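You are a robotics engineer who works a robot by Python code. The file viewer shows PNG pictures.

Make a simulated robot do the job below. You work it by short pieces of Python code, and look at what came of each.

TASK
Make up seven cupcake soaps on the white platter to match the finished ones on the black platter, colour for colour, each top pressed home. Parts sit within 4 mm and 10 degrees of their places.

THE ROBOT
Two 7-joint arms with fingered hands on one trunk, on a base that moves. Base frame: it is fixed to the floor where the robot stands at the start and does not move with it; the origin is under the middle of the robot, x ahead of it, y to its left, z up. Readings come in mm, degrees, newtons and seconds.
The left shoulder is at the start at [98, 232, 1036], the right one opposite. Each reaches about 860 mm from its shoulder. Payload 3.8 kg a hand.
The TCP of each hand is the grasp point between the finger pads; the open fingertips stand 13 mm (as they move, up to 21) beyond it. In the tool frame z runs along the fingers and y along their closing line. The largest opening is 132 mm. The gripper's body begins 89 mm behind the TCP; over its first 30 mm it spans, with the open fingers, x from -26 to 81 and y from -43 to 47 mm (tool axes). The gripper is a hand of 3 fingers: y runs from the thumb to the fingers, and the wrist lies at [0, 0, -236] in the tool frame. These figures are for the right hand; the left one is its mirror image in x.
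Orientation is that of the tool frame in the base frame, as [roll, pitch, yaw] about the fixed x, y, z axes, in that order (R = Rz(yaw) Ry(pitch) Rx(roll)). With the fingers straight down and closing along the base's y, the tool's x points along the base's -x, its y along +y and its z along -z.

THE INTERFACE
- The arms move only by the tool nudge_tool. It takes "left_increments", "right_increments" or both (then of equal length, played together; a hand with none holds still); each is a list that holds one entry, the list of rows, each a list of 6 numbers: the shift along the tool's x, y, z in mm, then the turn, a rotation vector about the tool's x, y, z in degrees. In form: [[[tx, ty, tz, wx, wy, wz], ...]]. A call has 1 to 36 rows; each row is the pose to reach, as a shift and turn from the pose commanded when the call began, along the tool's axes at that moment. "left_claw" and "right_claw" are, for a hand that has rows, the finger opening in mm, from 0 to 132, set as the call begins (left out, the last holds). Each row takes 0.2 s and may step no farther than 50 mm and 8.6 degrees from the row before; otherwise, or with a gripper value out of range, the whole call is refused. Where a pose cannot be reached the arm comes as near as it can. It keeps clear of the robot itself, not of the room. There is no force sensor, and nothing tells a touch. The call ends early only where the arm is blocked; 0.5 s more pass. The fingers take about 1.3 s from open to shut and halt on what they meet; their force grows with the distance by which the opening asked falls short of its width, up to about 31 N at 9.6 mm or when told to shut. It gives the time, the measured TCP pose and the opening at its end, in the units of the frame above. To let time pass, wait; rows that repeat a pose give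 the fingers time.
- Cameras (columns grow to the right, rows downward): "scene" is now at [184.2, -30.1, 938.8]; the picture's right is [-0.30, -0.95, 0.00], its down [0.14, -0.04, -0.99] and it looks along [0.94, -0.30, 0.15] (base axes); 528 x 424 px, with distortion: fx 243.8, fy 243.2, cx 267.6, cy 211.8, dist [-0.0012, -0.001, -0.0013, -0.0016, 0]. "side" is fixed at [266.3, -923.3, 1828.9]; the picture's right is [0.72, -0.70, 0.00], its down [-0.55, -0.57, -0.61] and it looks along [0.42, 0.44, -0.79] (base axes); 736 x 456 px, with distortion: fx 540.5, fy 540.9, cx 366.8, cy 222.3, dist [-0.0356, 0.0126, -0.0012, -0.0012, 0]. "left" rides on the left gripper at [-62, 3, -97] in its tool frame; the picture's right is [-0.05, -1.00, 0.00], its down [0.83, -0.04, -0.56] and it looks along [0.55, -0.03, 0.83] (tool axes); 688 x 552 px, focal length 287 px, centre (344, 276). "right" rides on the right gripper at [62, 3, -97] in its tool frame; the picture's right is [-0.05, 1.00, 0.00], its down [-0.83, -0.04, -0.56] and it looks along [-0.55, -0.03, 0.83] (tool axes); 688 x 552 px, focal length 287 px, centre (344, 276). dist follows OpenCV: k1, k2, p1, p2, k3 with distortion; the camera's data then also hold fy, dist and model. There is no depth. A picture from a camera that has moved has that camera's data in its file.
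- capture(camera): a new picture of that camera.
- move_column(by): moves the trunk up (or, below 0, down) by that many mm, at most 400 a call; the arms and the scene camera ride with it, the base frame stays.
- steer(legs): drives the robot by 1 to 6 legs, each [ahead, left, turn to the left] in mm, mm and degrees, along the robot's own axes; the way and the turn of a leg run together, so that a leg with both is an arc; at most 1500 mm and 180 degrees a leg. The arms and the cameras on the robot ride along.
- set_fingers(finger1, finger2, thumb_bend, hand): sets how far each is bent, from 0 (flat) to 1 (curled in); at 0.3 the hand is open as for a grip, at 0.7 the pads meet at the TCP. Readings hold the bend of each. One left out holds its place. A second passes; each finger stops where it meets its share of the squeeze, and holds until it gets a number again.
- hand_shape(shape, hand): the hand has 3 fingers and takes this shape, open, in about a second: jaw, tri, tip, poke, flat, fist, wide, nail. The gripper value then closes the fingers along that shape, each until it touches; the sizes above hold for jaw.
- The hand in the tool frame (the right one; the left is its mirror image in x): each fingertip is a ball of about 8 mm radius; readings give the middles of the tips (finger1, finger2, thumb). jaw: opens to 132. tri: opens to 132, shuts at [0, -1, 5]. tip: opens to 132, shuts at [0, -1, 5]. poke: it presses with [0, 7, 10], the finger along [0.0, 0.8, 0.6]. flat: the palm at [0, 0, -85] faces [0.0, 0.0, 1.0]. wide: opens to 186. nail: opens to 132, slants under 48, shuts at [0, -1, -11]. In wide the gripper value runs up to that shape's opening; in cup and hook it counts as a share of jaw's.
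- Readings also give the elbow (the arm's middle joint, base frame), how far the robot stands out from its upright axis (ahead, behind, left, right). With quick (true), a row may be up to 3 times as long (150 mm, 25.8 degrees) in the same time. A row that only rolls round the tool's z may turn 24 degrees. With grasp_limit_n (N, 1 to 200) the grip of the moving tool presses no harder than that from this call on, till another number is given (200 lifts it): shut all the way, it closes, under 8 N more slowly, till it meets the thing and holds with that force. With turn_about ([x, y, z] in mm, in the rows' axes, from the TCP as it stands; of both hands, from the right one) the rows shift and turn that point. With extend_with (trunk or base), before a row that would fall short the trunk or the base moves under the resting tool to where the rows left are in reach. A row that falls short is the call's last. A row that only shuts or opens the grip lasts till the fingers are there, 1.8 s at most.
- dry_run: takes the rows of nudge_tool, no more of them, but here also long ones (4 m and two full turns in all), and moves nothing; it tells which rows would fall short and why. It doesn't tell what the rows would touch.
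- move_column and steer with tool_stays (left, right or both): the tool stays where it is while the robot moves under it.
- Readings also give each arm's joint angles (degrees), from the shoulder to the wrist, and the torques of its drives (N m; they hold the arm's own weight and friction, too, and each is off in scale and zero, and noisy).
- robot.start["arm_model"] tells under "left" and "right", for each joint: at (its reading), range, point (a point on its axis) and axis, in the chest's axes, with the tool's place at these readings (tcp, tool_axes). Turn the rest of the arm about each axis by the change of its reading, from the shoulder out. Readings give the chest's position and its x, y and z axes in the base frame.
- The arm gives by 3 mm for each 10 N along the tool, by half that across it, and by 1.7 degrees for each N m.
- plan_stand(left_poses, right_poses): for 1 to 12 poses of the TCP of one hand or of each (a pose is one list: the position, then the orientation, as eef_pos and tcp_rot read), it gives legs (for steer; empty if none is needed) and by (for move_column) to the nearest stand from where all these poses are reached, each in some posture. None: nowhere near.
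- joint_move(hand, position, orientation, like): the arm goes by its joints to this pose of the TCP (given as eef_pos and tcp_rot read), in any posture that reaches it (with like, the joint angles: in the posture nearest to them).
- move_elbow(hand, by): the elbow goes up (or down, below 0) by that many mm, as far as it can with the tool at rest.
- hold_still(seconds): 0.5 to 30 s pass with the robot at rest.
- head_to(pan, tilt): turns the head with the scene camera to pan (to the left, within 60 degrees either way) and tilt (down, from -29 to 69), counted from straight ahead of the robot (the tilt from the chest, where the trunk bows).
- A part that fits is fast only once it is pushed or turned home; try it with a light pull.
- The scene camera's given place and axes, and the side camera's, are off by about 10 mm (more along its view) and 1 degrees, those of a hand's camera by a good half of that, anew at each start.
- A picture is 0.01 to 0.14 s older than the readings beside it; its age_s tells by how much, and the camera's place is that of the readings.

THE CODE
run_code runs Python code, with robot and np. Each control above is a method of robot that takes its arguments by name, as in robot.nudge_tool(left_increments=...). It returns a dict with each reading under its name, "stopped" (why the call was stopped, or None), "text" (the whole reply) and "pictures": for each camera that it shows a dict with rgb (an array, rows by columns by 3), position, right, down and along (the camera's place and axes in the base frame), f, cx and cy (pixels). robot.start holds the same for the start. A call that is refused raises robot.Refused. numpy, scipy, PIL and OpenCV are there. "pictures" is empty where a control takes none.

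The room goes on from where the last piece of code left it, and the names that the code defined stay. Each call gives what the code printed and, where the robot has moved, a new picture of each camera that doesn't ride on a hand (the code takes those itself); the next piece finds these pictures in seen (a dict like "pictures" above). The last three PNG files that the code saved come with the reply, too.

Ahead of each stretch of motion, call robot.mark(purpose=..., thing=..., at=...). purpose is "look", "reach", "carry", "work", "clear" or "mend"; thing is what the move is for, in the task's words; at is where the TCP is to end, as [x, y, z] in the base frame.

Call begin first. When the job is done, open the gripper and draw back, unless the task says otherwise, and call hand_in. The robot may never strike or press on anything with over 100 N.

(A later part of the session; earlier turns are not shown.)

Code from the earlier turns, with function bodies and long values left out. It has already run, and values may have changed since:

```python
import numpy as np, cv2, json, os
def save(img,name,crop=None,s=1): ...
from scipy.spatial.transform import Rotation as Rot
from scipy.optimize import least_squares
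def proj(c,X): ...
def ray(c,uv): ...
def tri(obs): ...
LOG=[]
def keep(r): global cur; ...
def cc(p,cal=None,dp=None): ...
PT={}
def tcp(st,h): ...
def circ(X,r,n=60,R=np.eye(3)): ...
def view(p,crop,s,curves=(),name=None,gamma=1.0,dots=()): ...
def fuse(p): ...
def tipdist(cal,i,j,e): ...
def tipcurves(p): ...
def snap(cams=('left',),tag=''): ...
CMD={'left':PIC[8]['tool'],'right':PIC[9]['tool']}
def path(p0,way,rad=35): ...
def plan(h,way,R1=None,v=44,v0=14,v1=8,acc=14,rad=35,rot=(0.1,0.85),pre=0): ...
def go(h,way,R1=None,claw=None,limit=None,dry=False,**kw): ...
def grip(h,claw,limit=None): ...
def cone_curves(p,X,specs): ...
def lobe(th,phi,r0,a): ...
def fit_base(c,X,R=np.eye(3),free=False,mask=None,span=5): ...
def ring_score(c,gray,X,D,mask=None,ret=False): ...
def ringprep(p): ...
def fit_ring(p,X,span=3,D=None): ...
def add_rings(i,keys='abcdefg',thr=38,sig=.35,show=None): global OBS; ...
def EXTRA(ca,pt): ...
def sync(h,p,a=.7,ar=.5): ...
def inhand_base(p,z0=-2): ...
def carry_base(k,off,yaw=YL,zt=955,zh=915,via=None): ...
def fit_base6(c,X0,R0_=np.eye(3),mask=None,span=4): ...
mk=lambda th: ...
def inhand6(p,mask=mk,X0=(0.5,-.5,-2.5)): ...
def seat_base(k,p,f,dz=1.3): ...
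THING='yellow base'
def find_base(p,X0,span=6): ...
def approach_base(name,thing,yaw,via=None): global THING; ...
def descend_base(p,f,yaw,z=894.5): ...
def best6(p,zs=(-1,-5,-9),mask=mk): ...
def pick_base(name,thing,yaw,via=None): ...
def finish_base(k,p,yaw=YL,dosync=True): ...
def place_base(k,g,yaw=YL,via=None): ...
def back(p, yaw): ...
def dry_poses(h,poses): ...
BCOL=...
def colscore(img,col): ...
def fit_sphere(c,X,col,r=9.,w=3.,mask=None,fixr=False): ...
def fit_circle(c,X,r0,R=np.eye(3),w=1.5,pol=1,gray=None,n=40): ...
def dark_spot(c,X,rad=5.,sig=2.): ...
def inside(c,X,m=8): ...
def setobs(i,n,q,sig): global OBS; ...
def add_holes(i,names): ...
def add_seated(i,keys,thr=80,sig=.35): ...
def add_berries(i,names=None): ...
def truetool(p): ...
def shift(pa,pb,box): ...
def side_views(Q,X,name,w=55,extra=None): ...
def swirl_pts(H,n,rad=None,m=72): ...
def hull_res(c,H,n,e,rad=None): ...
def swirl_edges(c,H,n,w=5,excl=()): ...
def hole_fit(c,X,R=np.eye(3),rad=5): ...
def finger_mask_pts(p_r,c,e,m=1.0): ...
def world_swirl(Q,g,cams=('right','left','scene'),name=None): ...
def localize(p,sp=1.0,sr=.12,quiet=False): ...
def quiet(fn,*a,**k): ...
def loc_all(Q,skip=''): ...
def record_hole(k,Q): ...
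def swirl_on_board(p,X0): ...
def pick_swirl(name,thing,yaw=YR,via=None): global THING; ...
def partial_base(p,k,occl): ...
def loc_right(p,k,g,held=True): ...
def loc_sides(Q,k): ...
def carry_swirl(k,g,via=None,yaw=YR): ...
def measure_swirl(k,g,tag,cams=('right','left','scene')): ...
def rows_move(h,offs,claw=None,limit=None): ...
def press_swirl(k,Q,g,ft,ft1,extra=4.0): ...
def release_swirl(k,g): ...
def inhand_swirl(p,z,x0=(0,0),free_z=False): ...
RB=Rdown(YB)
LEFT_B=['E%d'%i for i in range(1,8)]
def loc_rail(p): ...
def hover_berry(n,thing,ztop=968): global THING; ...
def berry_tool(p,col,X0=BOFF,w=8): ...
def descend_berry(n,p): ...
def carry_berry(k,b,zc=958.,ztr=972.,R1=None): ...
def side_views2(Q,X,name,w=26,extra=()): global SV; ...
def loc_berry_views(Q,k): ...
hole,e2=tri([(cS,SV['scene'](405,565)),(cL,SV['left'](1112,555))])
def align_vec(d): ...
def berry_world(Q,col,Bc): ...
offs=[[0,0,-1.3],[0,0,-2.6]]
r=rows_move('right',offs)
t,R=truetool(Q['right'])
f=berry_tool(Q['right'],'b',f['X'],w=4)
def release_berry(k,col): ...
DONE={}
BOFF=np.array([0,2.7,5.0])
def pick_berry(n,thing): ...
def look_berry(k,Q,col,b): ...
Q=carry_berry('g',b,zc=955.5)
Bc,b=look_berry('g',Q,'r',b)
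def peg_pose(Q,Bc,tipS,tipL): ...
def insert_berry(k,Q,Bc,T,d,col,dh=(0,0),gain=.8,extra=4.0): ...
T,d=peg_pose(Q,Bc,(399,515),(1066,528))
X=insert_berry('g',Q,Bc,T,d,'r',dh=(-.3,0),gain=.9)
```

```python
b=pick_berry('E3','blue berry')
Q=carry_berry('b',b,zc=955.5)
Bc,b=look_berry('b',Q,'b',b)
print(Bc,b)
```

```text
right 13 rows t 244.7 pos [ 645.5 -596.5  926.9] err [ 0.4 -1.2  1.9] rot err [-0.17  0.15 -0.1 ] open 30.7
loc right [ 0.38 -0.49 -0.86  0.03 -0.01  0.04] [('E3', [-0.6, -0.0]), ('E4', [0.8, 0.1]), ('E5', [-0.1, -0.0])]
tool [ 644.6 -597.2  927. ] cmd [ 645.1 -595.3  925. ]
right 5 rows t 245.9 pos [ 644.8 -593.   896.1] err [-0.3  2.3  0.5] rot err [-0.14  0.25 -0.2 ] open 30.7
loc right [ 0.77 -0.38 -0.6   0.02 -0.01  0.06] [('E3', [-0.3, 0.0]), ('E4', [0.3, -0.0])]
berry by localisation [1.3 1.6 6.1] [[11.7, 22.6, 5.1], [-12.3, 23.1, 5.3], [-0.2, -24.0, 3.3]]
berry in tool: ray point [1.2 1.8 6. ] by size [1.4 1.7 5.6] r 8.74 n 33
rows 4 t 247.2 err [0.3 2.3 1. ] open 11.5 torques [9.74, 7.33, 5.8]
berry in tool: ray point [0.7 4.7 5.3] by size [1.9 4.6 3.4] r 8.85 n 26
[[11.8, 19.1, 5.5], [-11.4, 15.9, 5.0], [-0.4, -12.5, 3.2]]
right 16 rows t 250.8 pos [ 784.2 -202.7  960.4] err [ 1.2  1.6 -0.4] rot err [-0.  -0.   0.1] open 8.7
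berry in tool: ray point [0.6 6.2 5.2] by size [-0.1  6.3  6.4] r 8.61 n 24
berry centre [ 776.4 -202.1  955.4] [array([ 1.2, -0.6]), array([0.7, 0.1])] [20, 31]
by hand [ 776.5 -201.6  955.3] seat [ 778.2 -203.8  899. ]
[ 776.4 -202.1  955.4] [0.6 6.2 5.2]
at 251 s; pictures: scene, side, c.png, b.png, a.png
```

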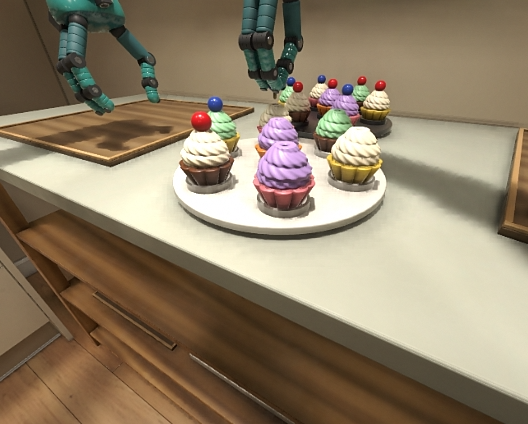

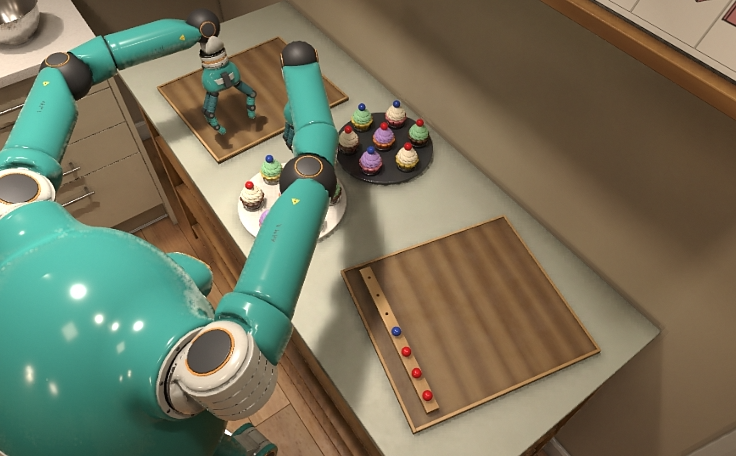

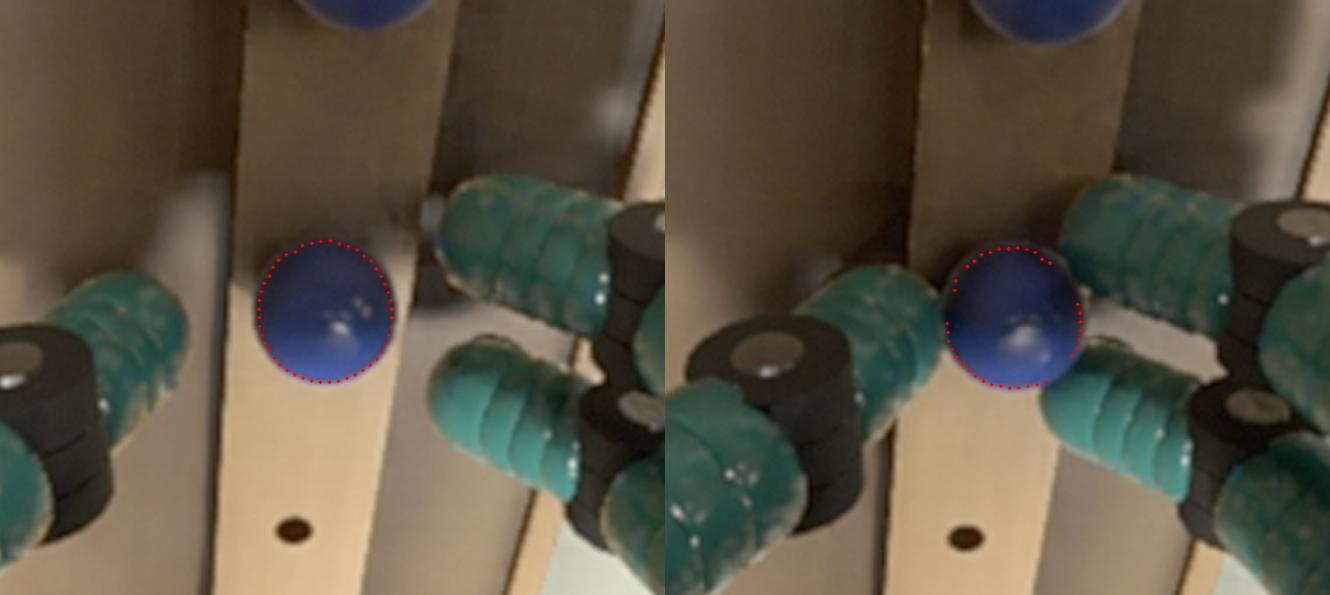

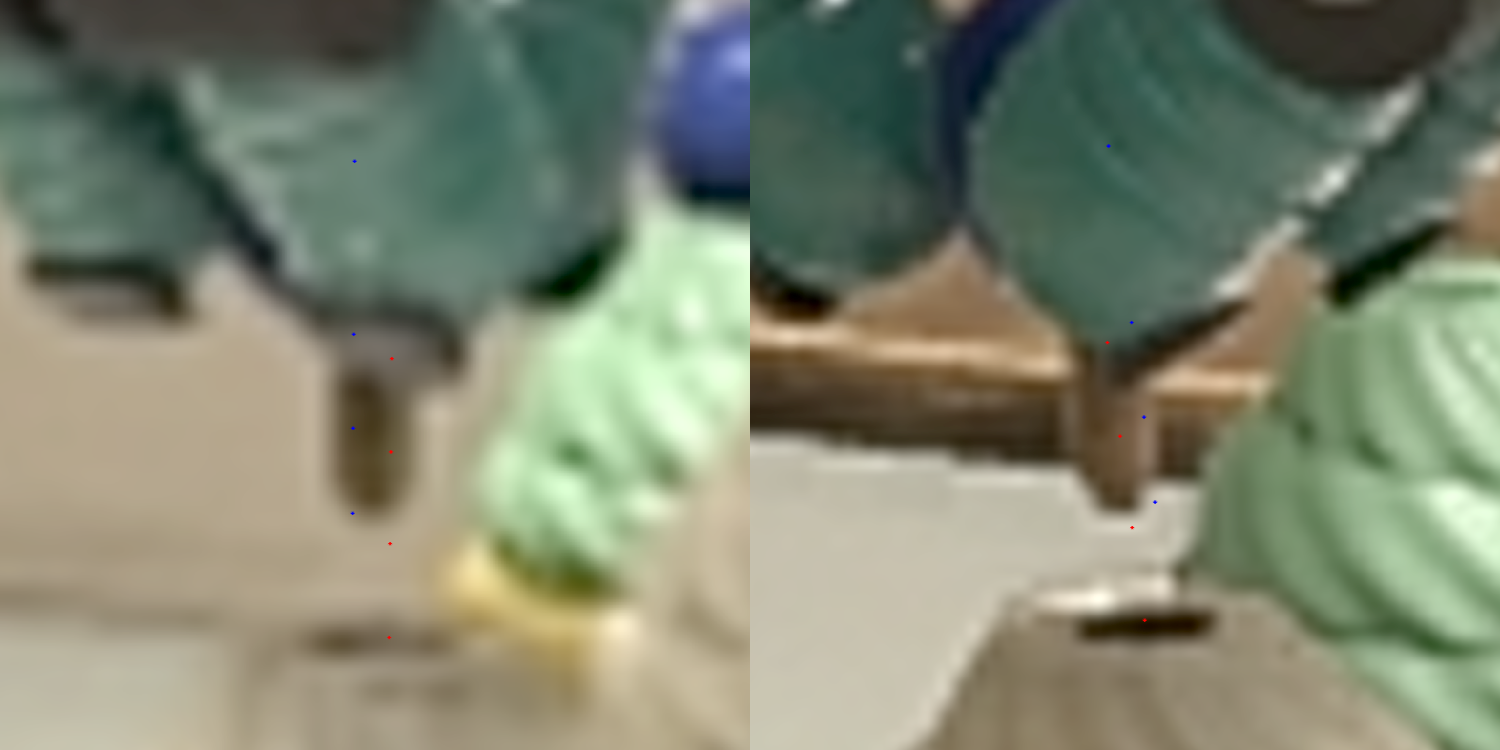

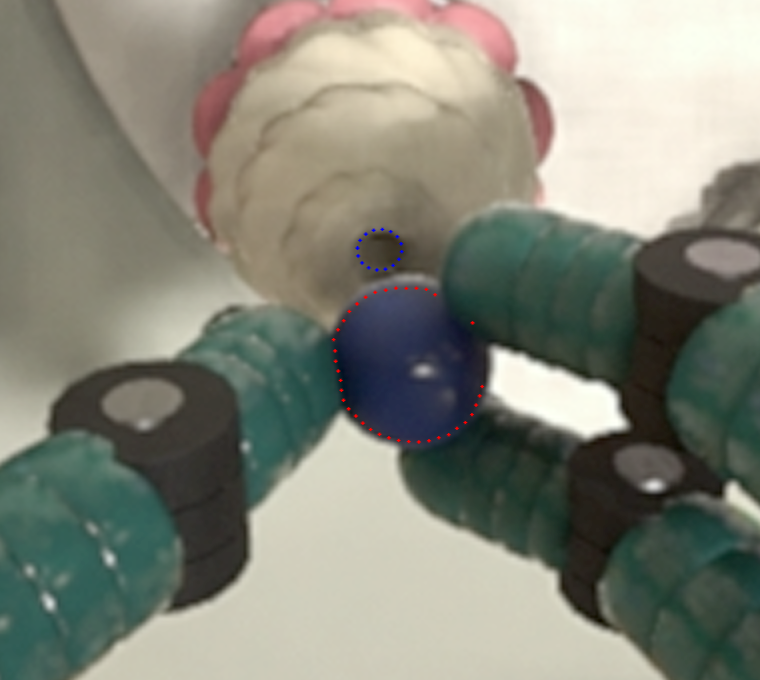

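```python
T,d=peg_pose(Q,Bc,(371,516),(1118,512))
```

```text
tip [ 778.7 -202.5  937.3] lean [ 7.1 -1.2] res [-0.   0.1  0.7 -0. ] [ 778.8 -202.4  936.3]
at 251 s; pictures: none, as the robot has not moved
```

```python
X=insert_berry('b',Q,Bc,T,d,'b',dh=(0,0),gain=.9)
print(X)
if X[2]<938.6 and np.linalg.norm((X-PT['Sb'])[:2])<2.5: Qr=release_berry('b','b')
```

```text
err [-0.8 -0.8 19.5] open 7.1 [17.4, 5.03, 1.54]
Traceback (most recent call last):
  File "code95", line 1, in <module>
    X=insert_berry('b',Q,Bc,T,d,'b',dh=(0,0),gain=.9)
  File "code91", line 26, in insert_berry
    Q2=snap(('right','scene','left'),'bin_'+k); quiet(loc_berry_views,Q2,k); X=berry_world(Q2,col,np.r_[Hxy,937.5])
                                                                               ~~~~~~~~~~~^^^^^^^^^^^^^^^^^^^^^^^^^
  File "code88", line 3, in berry_world
    ob=[]; cR=cc(Q['right']); f=fit_sphere(cR,Bc,col,8.6,w=5,fixr=True); f=fit_sphere(cR,f['X'],col,8.6,w=2,fixr=True); ob.append((cR,f['q'])); ns=[f['n']]
                                                                                         ~^^^^^
TypeError: 'NoneType' object is not subscriptable
at 252 s; pictures: scene, side
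```

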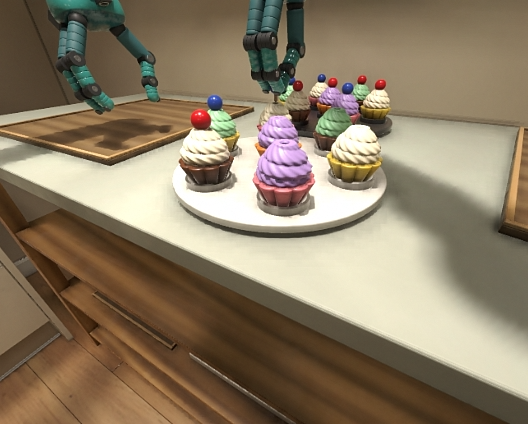

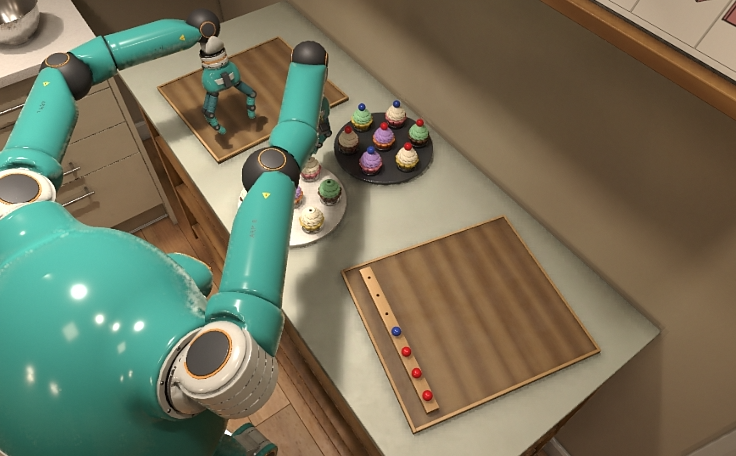

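```python
print(cur['text'])
Q=snap(('right','scene','left'),'bhov2_b')
try:
    Bc,b=look_berry('b',Q,'b',b); print(Bc,b)
except Exception as e: print('fail',e)
```

```text
time_s: 251.9
left_eef_pos: [732.2, 17.7, 935.0]
left_tcp_rot: [180.0, -15.0, -97.2]
left_opening: 69.1
left_shape: jaw
left_bend: [0.49, 0.49, 0.49]
left_fingertips: [[-12.5, 42.9, 4.9], [11.8, 42.7, 4.5], [0.2, -44.4, 4.2]]
left_joint angles: [91.1, 65.8, -69.6, 67.9, -72.2, 87.7, 4.2]
left_joint torques: [16.01, 5.0, 5.55, 0.15, 0.2, -0.14, -0.07]
left_elbow: [444.7, 110.4, 1170.4]
right_eef_pos: [784.0, -205.2, 957.2]
right_tcp_rot: [175.3, -0.5, -105.0]
right_opening: 7.1
right_shape: jaw
right_bend: [0.65, 0.69, 0.7]
right_fingertips: [[11.5, 16.6, 5.3], [-11.7, 10.9, 4.7], [-0.8, -8.9, 3.6]]
right_joint angles: [114.9, -1.5, -62.8, 8.2, -94.9, 96.0, 59.1]
right_joint torques: [17.4, 5.03, 1.54, 1.06, 0.03, -0.01, 0.01]
right_elbow: [569.4, -394.5, 1180.0]
right hand out of reach, approached as far as the arm can: row 3 (row 3: the arm is stretched; short by 4.0 mm and 1.0 degrees)
right joints allow a turn about the tool's z of: [110.0, -230.0]
trunk travel left (down, up): [-444.0, 38.0]
robot x, y, heading: [225.6, -389.3, 10.6]
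stands out: [654.0, 280.0, 511.0, 318.0]
chest position: [237.7, -382.4, 1150.0]
chest axes: [[0.9438, 0.1751, -0.2803], [-0.1825, 0.9832, -0.0005], [0.2756, 0.0516, 0.9599]]
head pan, tilt: [10.0, 33.0]
berry in tool: ray point [0.6 6.6 5.2] by size [-0.3  6.8  6.7] r 8.58 n 19
berry centre [ 776.1 -203.9  951.3] [array([-0.1,  0. ]), array([-0., -0.])] [19, 23]
by hand [ 776.1 -203.8  951.1] seat [ 778.2 -203.8  899. ]
[ 776.1 -203.9  951.3] [0.6 6.6 5.2]
at 252 s; pictures: b.png, a.png
```

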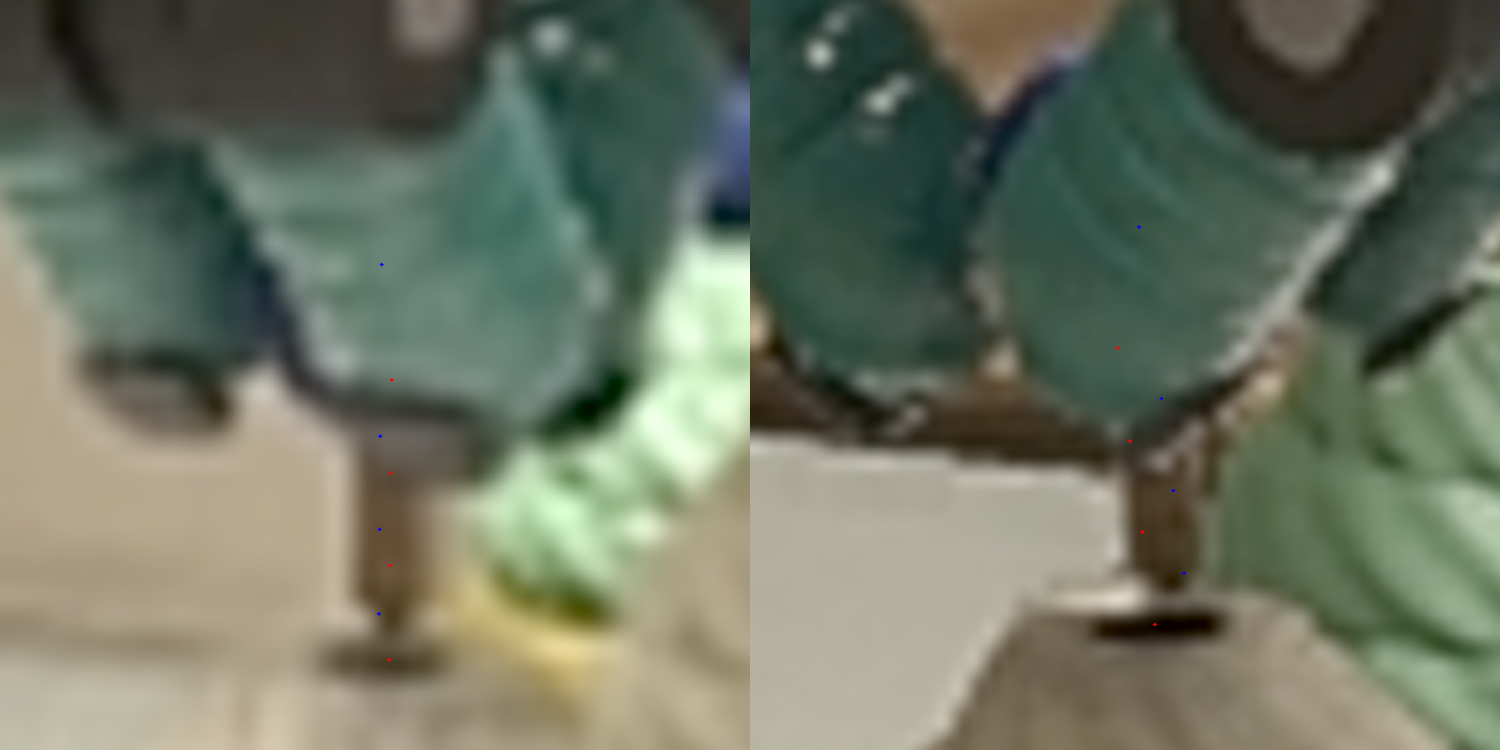

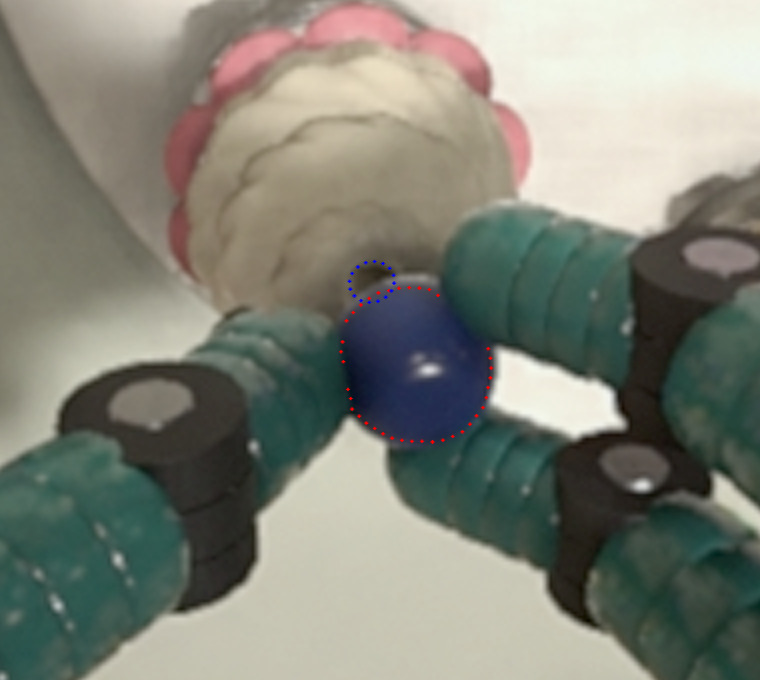

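```python
T,d=peg_pose(Q,Bc,(391,628),(1168,590))
t,R=truetool(Q['right']); pm,Rm=tcp(cur,'right'); print(t,pm, Rot.from_matrix(R@Rm.T).as_rotvec(degrees=True))
print([ (l.get('time_s'),l['right_joint angles']) for l in LOG[-4:]])
```

```text
tip [ 777.2 -204.3  933. ] lean [ 3.6 -1.3] res [-0.  -0.  -0.1 -0.1] [ 777.2 -204.3  931.7]
[ 783.1 -205.   955.7] [ 784.  -205.2  957.2] [ 0.1 -0.   0.1]
[(245.9, [72.0, 85.6, -56.7, 128.5, -90.4, 83.9, 86.6]), (247.2, [71.7, 86.0, -56.6, 128.3, -90.5, 83.5, 85.8]), (250.8, [111.3, 7.9, -66.4, 32.9, -94.8, 94.9, 73.3]), (251.9, [114.9, -1.5, -62.8, 8.2, -94.9, 96.0, 59.1])]
at 252 s; pictures: none, as the robot has not moved
```

```python
def spin_rows(t,Rc,T,d,tips,yaws,ws,gain=.9):
    Ra=align_vec(np.r_[d[:2]*gain,d[2]]); rows=[]
    for tip,yw,w in zip(tips,yaws,ws):
        Rw=Rot.from_euler('z',yw,degrees=True).as_matrix()@Rot.from_rotvec(Rot.from_matrix(Ra).as_rotvec()*w).as_matrix()
        tt=np.array(tip)+Rw@(t-T); rows.append([*map(float,Rc.T@(tt-t)),*map(float,Rot.from_matrix(Rc.T@Rw@Rc).as_rotvec(degrees=True))])
    return rows,(tt,Rw@Rc)
H=PT['Sb'][:2]
yaws=[-5,-12,-20,-28,-35,-40]; ws=[0,0,.25,.5,.8,1.]
tips=[np.r_[T[:2]+w*(H-T[:2]),z] for w,z in zip(ws,[935,936.5,937,937,936.5,936])]
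rows,end=spin_rows(t,Rm,T,d,tips,yaws,ws,gain=.8)
rows2,_=spin_rows(t,Rm,T,d,tips+[np.r_[H,z] for z in (930,922,915)],yaws+[-40]*3,ws+[1]*3,gain=1.3)
print(np.round(rows,1)); print(robot.dry_run(right_increments=[rows2])['text'])
```

```text
[[ 0.5  0.1 -2.  -0.  -0.4  5. ]
 [ 1.3  0.2 -3.5 -0.1 -1.  12. ]
 [ 2.  -0.1 -3.9 -0.9 -1.8 19.9]
 [ 2.8 -0.3 -3.8 -1.7 -2.8 27.9]
 [ 3.6 -0.6 -3.2 -2.6 -3.8 34.8]
 [ 4.1 -0.7 -2.7 -3.2 -4.6 39.7]]
every row is in reach
right fingertips at the last pose, as now bent (base frame): [[764.0, -202.0, 934.0], [787.0, -194.0, 934.0], [789.0, -217.0, 932.0]]
at 252 s; pictures: scene, side
```

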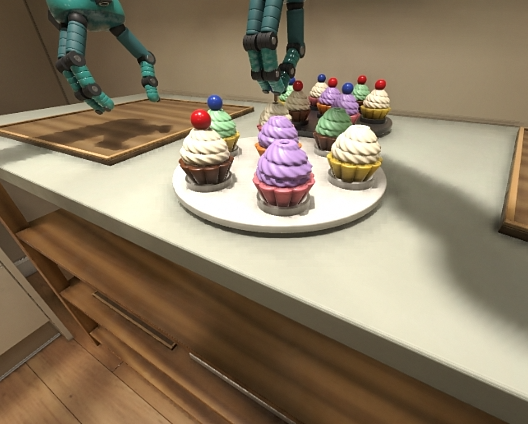

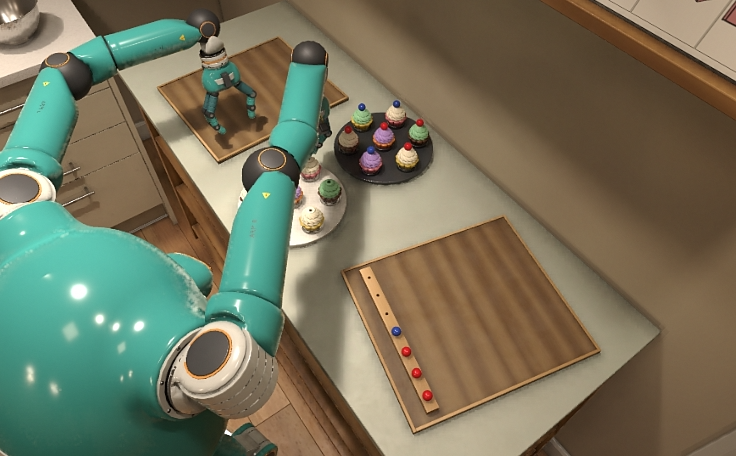

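```python
robot.mark(purpose='mend',thing=THING,at=[float(v) for v in end[0]])
r=keep(robot.nudge_tool(right_increments=[rows])); CMD['right']=end
print(tcp(r,'right')[0]-end[0], r['right_joint angles'], r['right_opening'], [l for l in r['text'].split('\n') if 'reach' in l])
Q=snap(('right','scene','left'),'bhov3_b')
Bc,b=look_berry('b',Q,'b',b); print(Bc,b)
```

```text
[ 0.3 -0.5  0.1] [107.6, 13.2, -62.7, 38.4, -91.1, 93.3, 113.1] 7.8 []
berry in tool: ray point [0.6 6.7 5.2] by size [-0.5  6.8  7.1] r 8.55 n 25
one view only [ 778.3 -204.2  954.6]
by hand [ 778.4 -204.3  954.5] seat [ 778.2 -203.8  899. ]
[ 778.3 -204.2  954.6] [0.6 6.7 5.2]
at 253 s; pictures: scene, side, b.png, a.png
```

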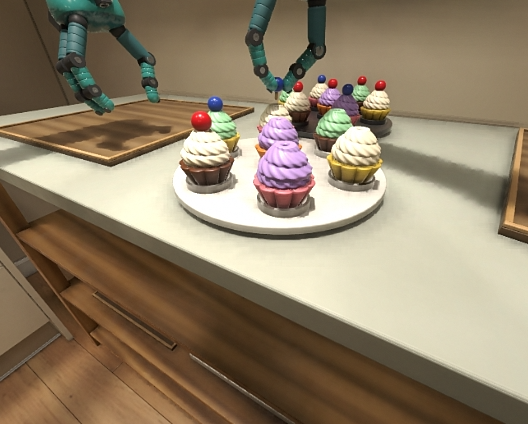

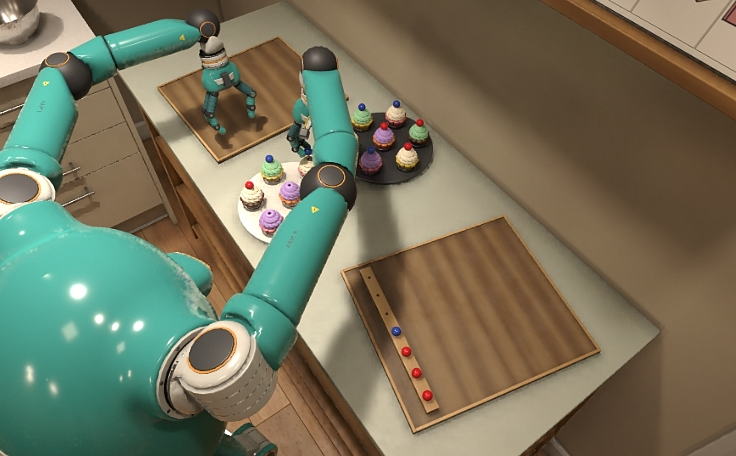

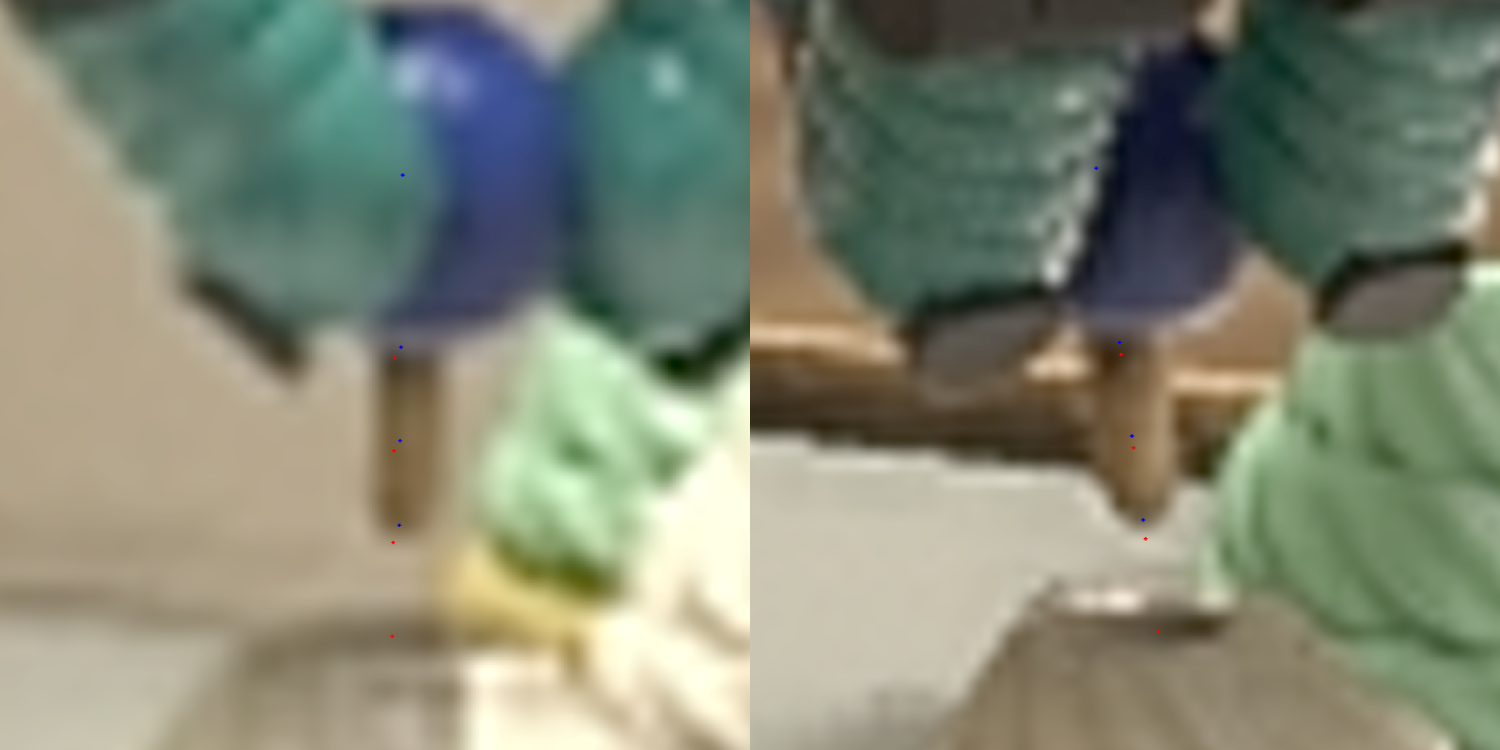

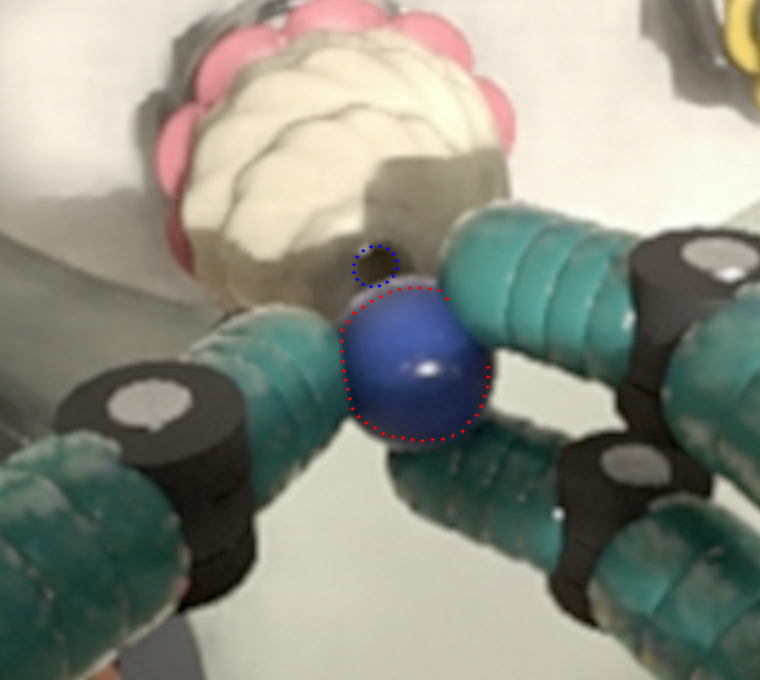

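```python
T,d=peg_pose(Q,Bc,(405,536),(1140,524))
d=np.array([0.003,0.0,-1.]); d/=np.linalg.norm(d)
X=insert_berry('b',Q,Bc,T,d,'b',dh=(0,0),gain=.9)
print(X,[l for l in cur['text'].split('\n') if 'reach' in l])
if X[2]<938.6 and np.linalg.norm((X-PT['Sb'])[:2])<2.5: Qr=release_berry('b','b')
```

```text
tip [ 778.6 -204.5  936.3] lean [ 0.9 -1. ] res [ 0.  -0.1 -0.7  0. ] [ 778.5 -204.5  935.5]
err [-0.5  1.6  2.7] open 8.5 [14.04, 4.13, 2.46]
berry centre [ 777.5 -203.2  938.7] [array([-0.1,  0.1]), array([-0.1, -0. ])] [24, 15]
[ 777.5 -203.2  938.7] []
at 255 s; pictures: scene, side, b.png
```

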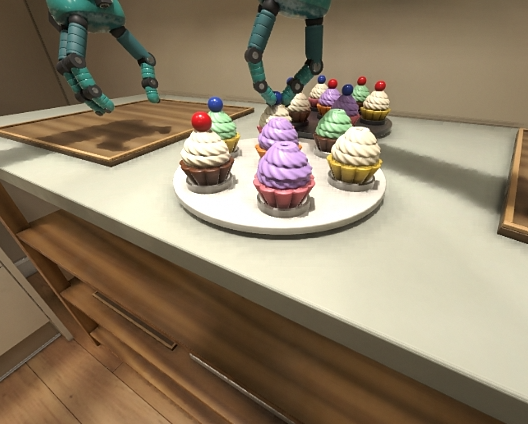

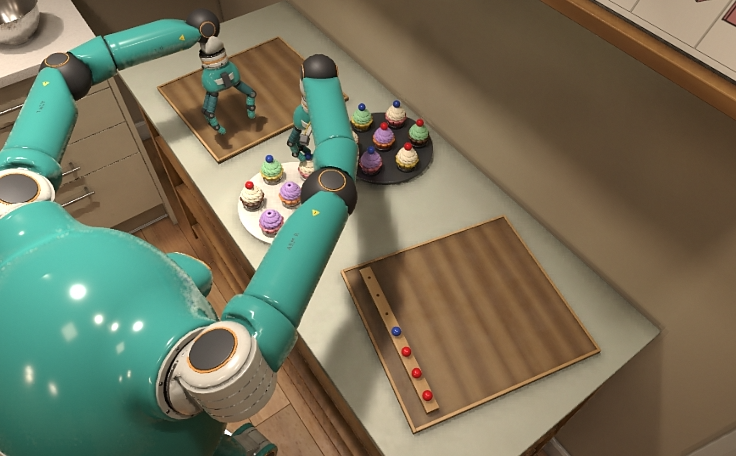

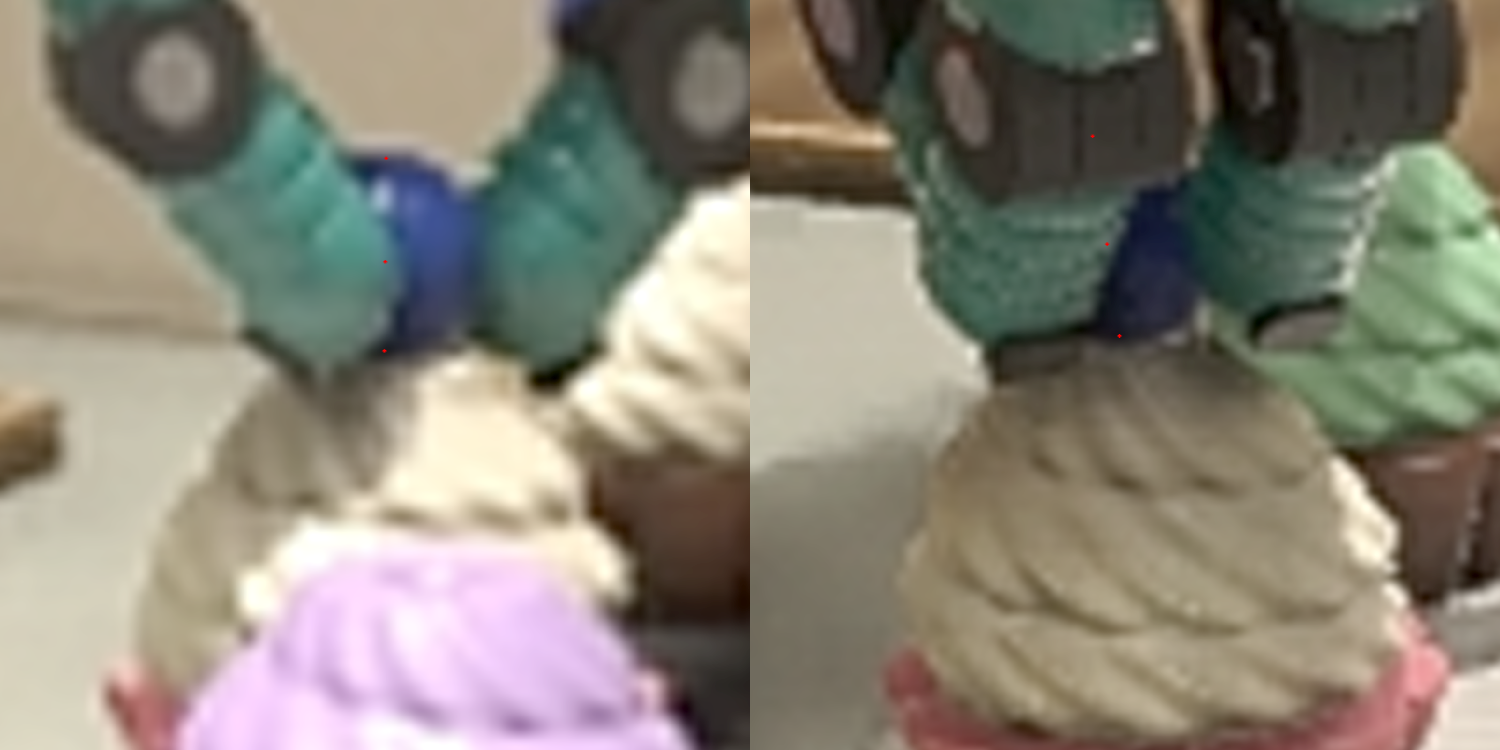

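```python
Qr=release_berry('b','b')
side_views2(Qr,PT['Sb']+[0,0,28],'b.png',w=35,extra=[np.array([np.r_[PT['Sb'][:2],z] for z in (929.8,937.5,946.2)])])
```

```text
rows 2 t 256.3 err [ 2.1  1.2 -0.8] open 21.7 torques [18.29, 4.42, 4.0]
berry centre [ 778.3 -203.5  938.2] [array([-0.3,  0.6]), array([-0.3, -0.1])] [34, 16]
DONE b [ 778.3 -203.5  938.2] off [0.  0.3]
at 256 s; pictures: scene, side, b.png
```

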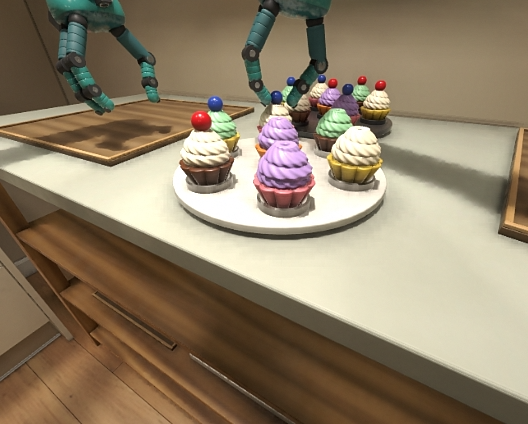

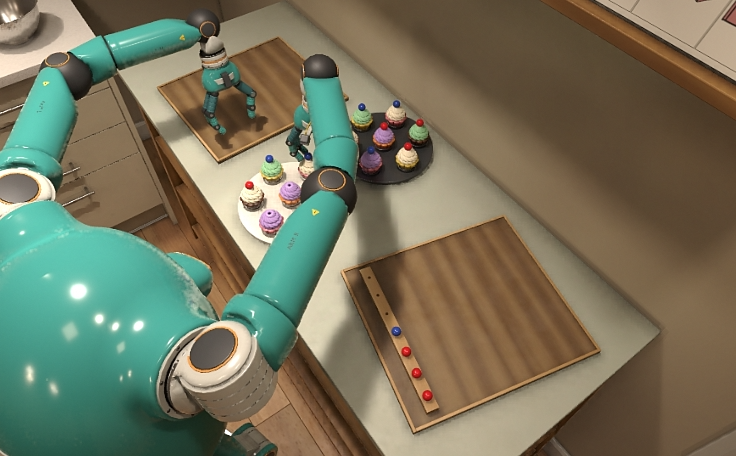

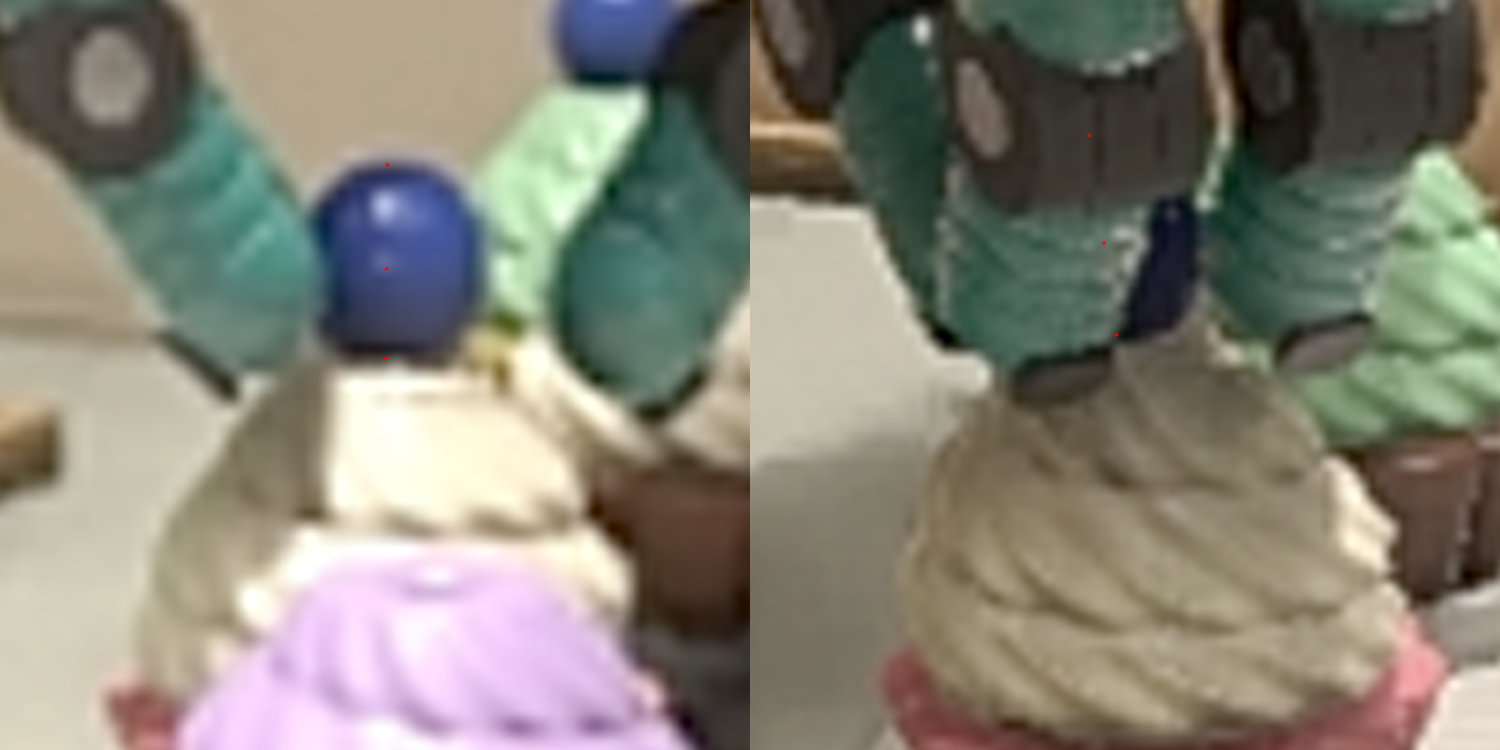

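```python
b=pick_berry('E5','red berry')
Q=carry_berry('c',b,zc=955.5)
Bc,b=look_berry('c',Q,'r',b)
print(Bc,b)
```

```text
right 15 rows t 259.7 pos [ 610.  -680.6  924.1] err [-1.6 -1.9 -0.9] rot err [ 0.01  0.41 -0.1 ] open 29.2
loc right [ 0.03 -0.35 -0.05  0.01 -0.02  0.03] [('E4', [-0.2, 0.0]), ('E5', [0.1, -0.1]), ('E6', [0.0, 0.0])]
tool [ 609.8 -680.   924.2] cmd [ 611.6 -678.7  925. ]
right 4 rows t 260.8 pos [ 610.8 -677.6  895.8] err [-0.8  1.1  0.3] rot err [ 0.01  0.41 -0.1 ] open 29.2
loc right [-0.53 -0.57  0.51  0.03 -0.03  0.02] [('E4', [-0.2, -0.1]), ('E5', [0.1, 0.0]), ('E6', [-0.0, 0.0])]
berry by localisation [0.9 2.7 4.6] [[12.2, 23.0, 4.5], [-12.4, 22.5, 6.0], [-0.3, -23.7, 4.9]]
berry in tool: ray point [0.9 2.6 4.6] by size [2.  2.5 2.8] r 8.85 n 47
rows 4 t 262.8 err [-0.9  1.9  0.4] open 12.2 torques [6.68, 9.21, 5.75]
berry in tool: ray point [0.5 5.3 5.2] by size [2.2 5.1 2.4] r 8.93 n 27
[[11.4, 17.9, 4.4], [-12.2, 15.5, 5.3], [0.3, -10.0, 3.0]]
right 17 rows t 266.5 pos [ 702.2 -236.5  962.5] err [1.6 0.5 1.8] rot err [ 0.05  0.19 -0.  ] open 10.7
berry in tool: ray point [0.8 4.7 5.4] by size [1.6 4.6 4. ] r 8.81 n 30
berry centre [ 697.2 -236.4  957.4] [array([ 0.6, -0.1]), array([0.3, 0. ])] [28, 27]
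by hand [ 697.4 -235.9  956.5] seat [ 695.4 -236.1  899. ]
[ 697.2 -236.4  957.4] [0.8 4.7 5.4]
at 267 s; pictures: scene, side, c.png, b.png, a.png
```

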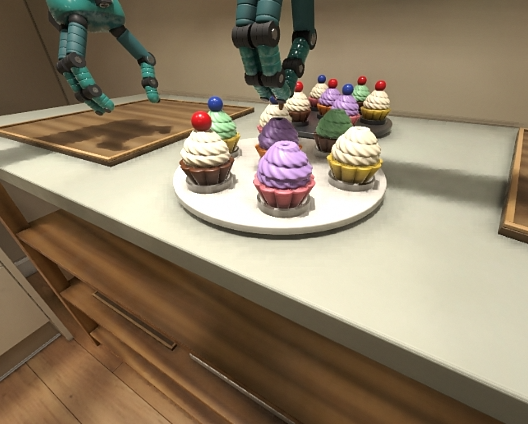

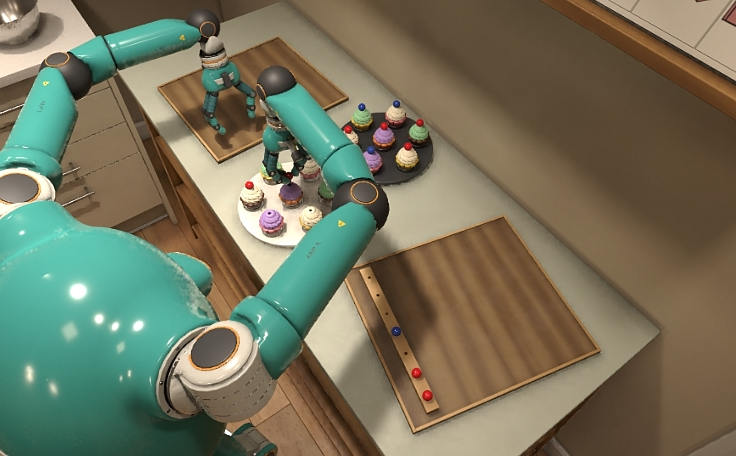

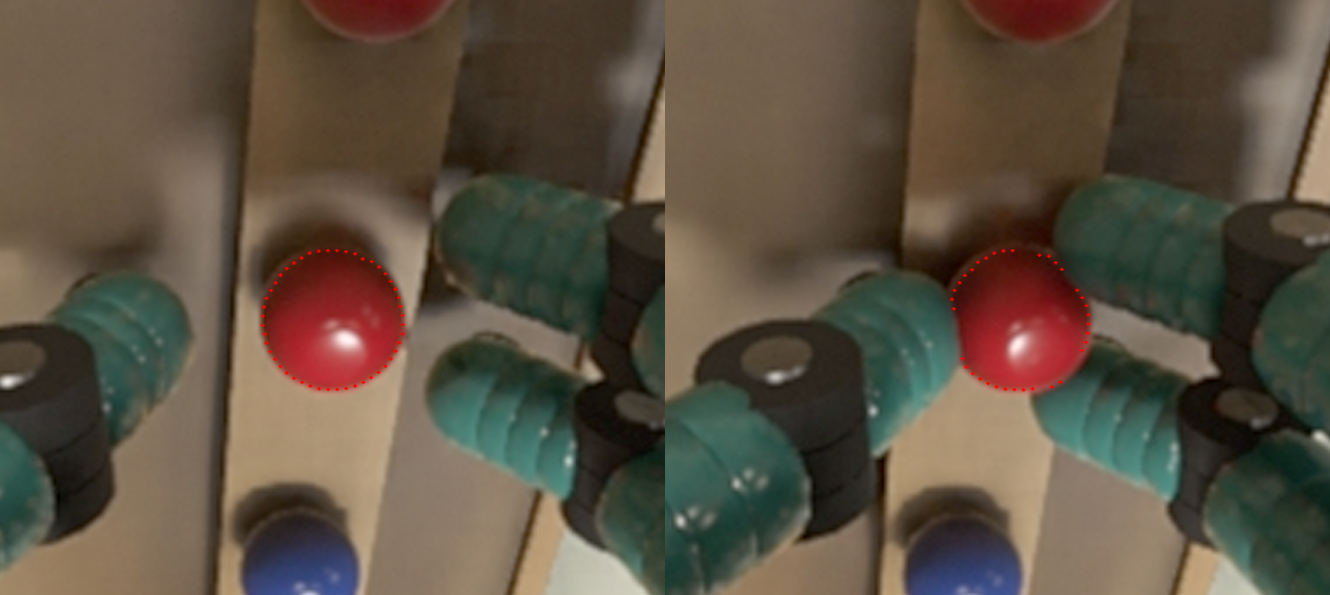

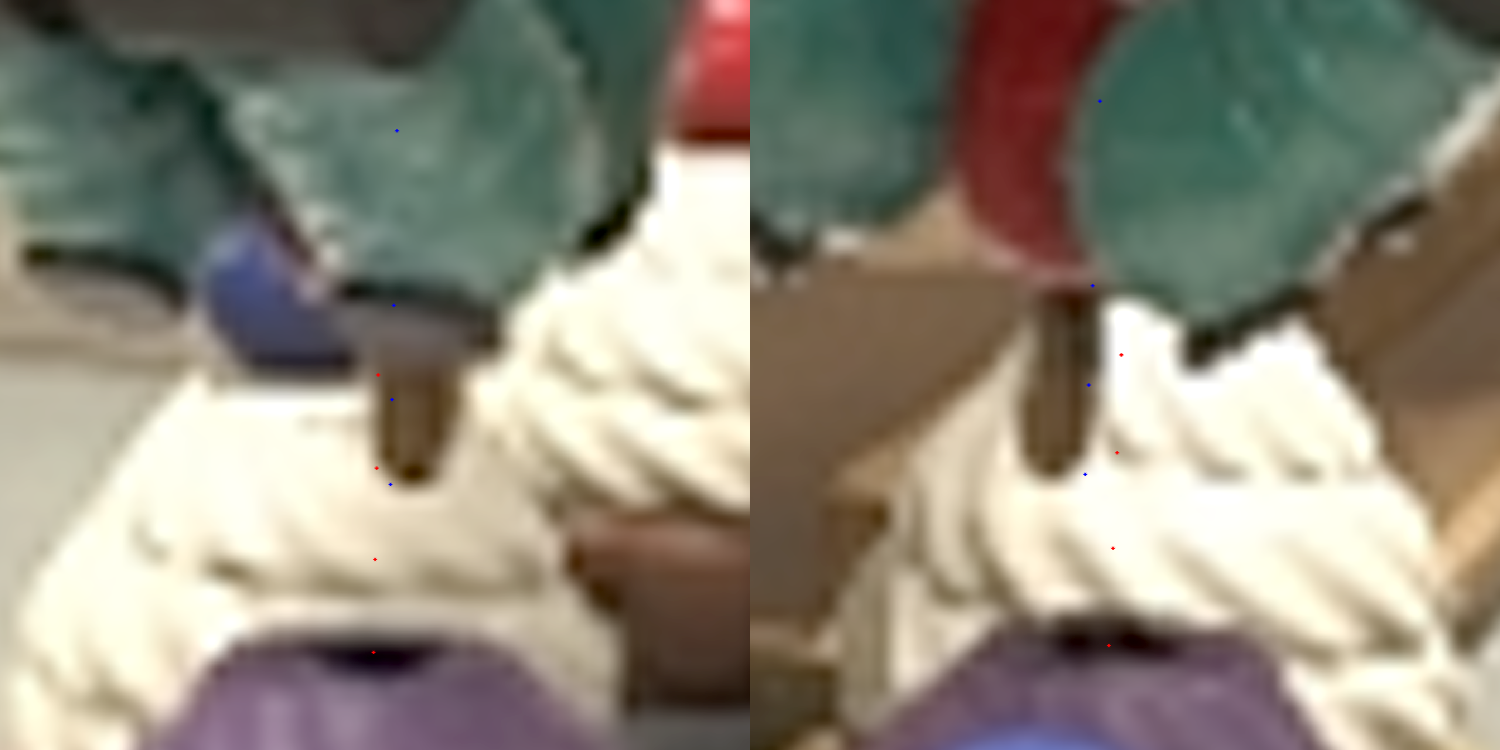

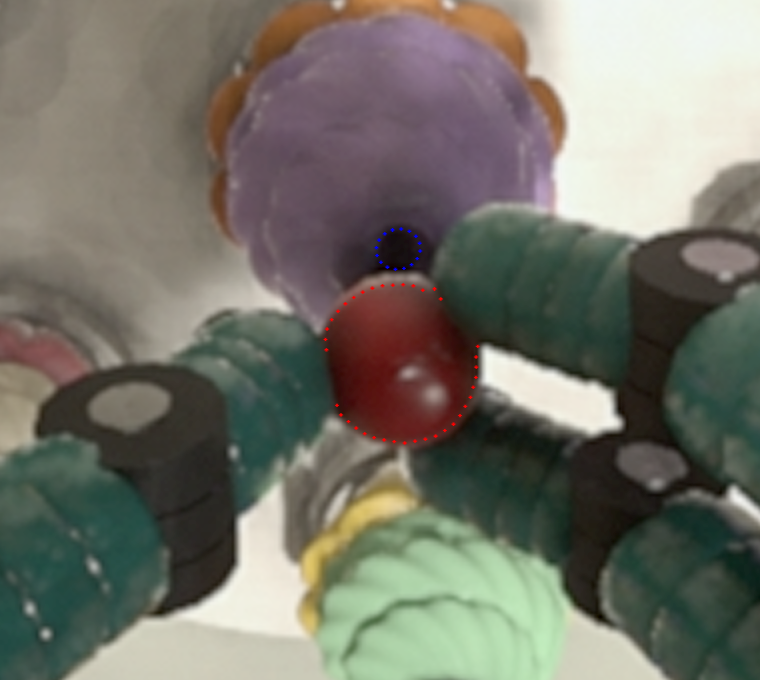

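```python
T,d=peg_pose(Q,Bc,(412,486),(1053,478))
X=insert_berry('c',Q,Bc,T,d,'r',dh=(0,-.2),gain=.9)
print(X,[l for l in cur['text'].split('\n') if 'reach' in l])
if X[2]<938.8 and np.linalg.norm((X-PT['Sc'])[:2])<2.5:
    Qr=release_berry('c','r')
    side_views2(Qr,PT['Sc']+[0,0,28],'a.png',w=35,extra=[np.array([np.r_[PT['Sc'][:2],z] for z in (929.8,937.5,946.2)])])
```

```text
tip [ 698.9 -237.1  939.2] lean [ 5.5 -2.4] res [-0.1  0.1  0.4 -0.3] [ 699.  -237.2  938.4]
err [-1.5 -0.8  3.5] open 11.0 [13.51, 2.52, 4.03]
berry centre [ 694.3 -235.8  937.8] [array([ 0.7, -0.1]), array([ 0.3, -0. ])] [28, 22]
[ 694.3 -235.8  937.8] []
rows 2 t 269.2 err [-1.6  0.3 -0.7] open 18.9 torques [17.37, 3.82, 6.29]
berry centre [ 695.2 -236.   937.9] [array([ 0.3, -0.1]), array([ 0.1, -0. ])] [42, 34]
DONE c [ 695.2 -236.   937.9] off [-0.2  0.1]
at 269 s; pictures: scene, side, b.png, a.png
```

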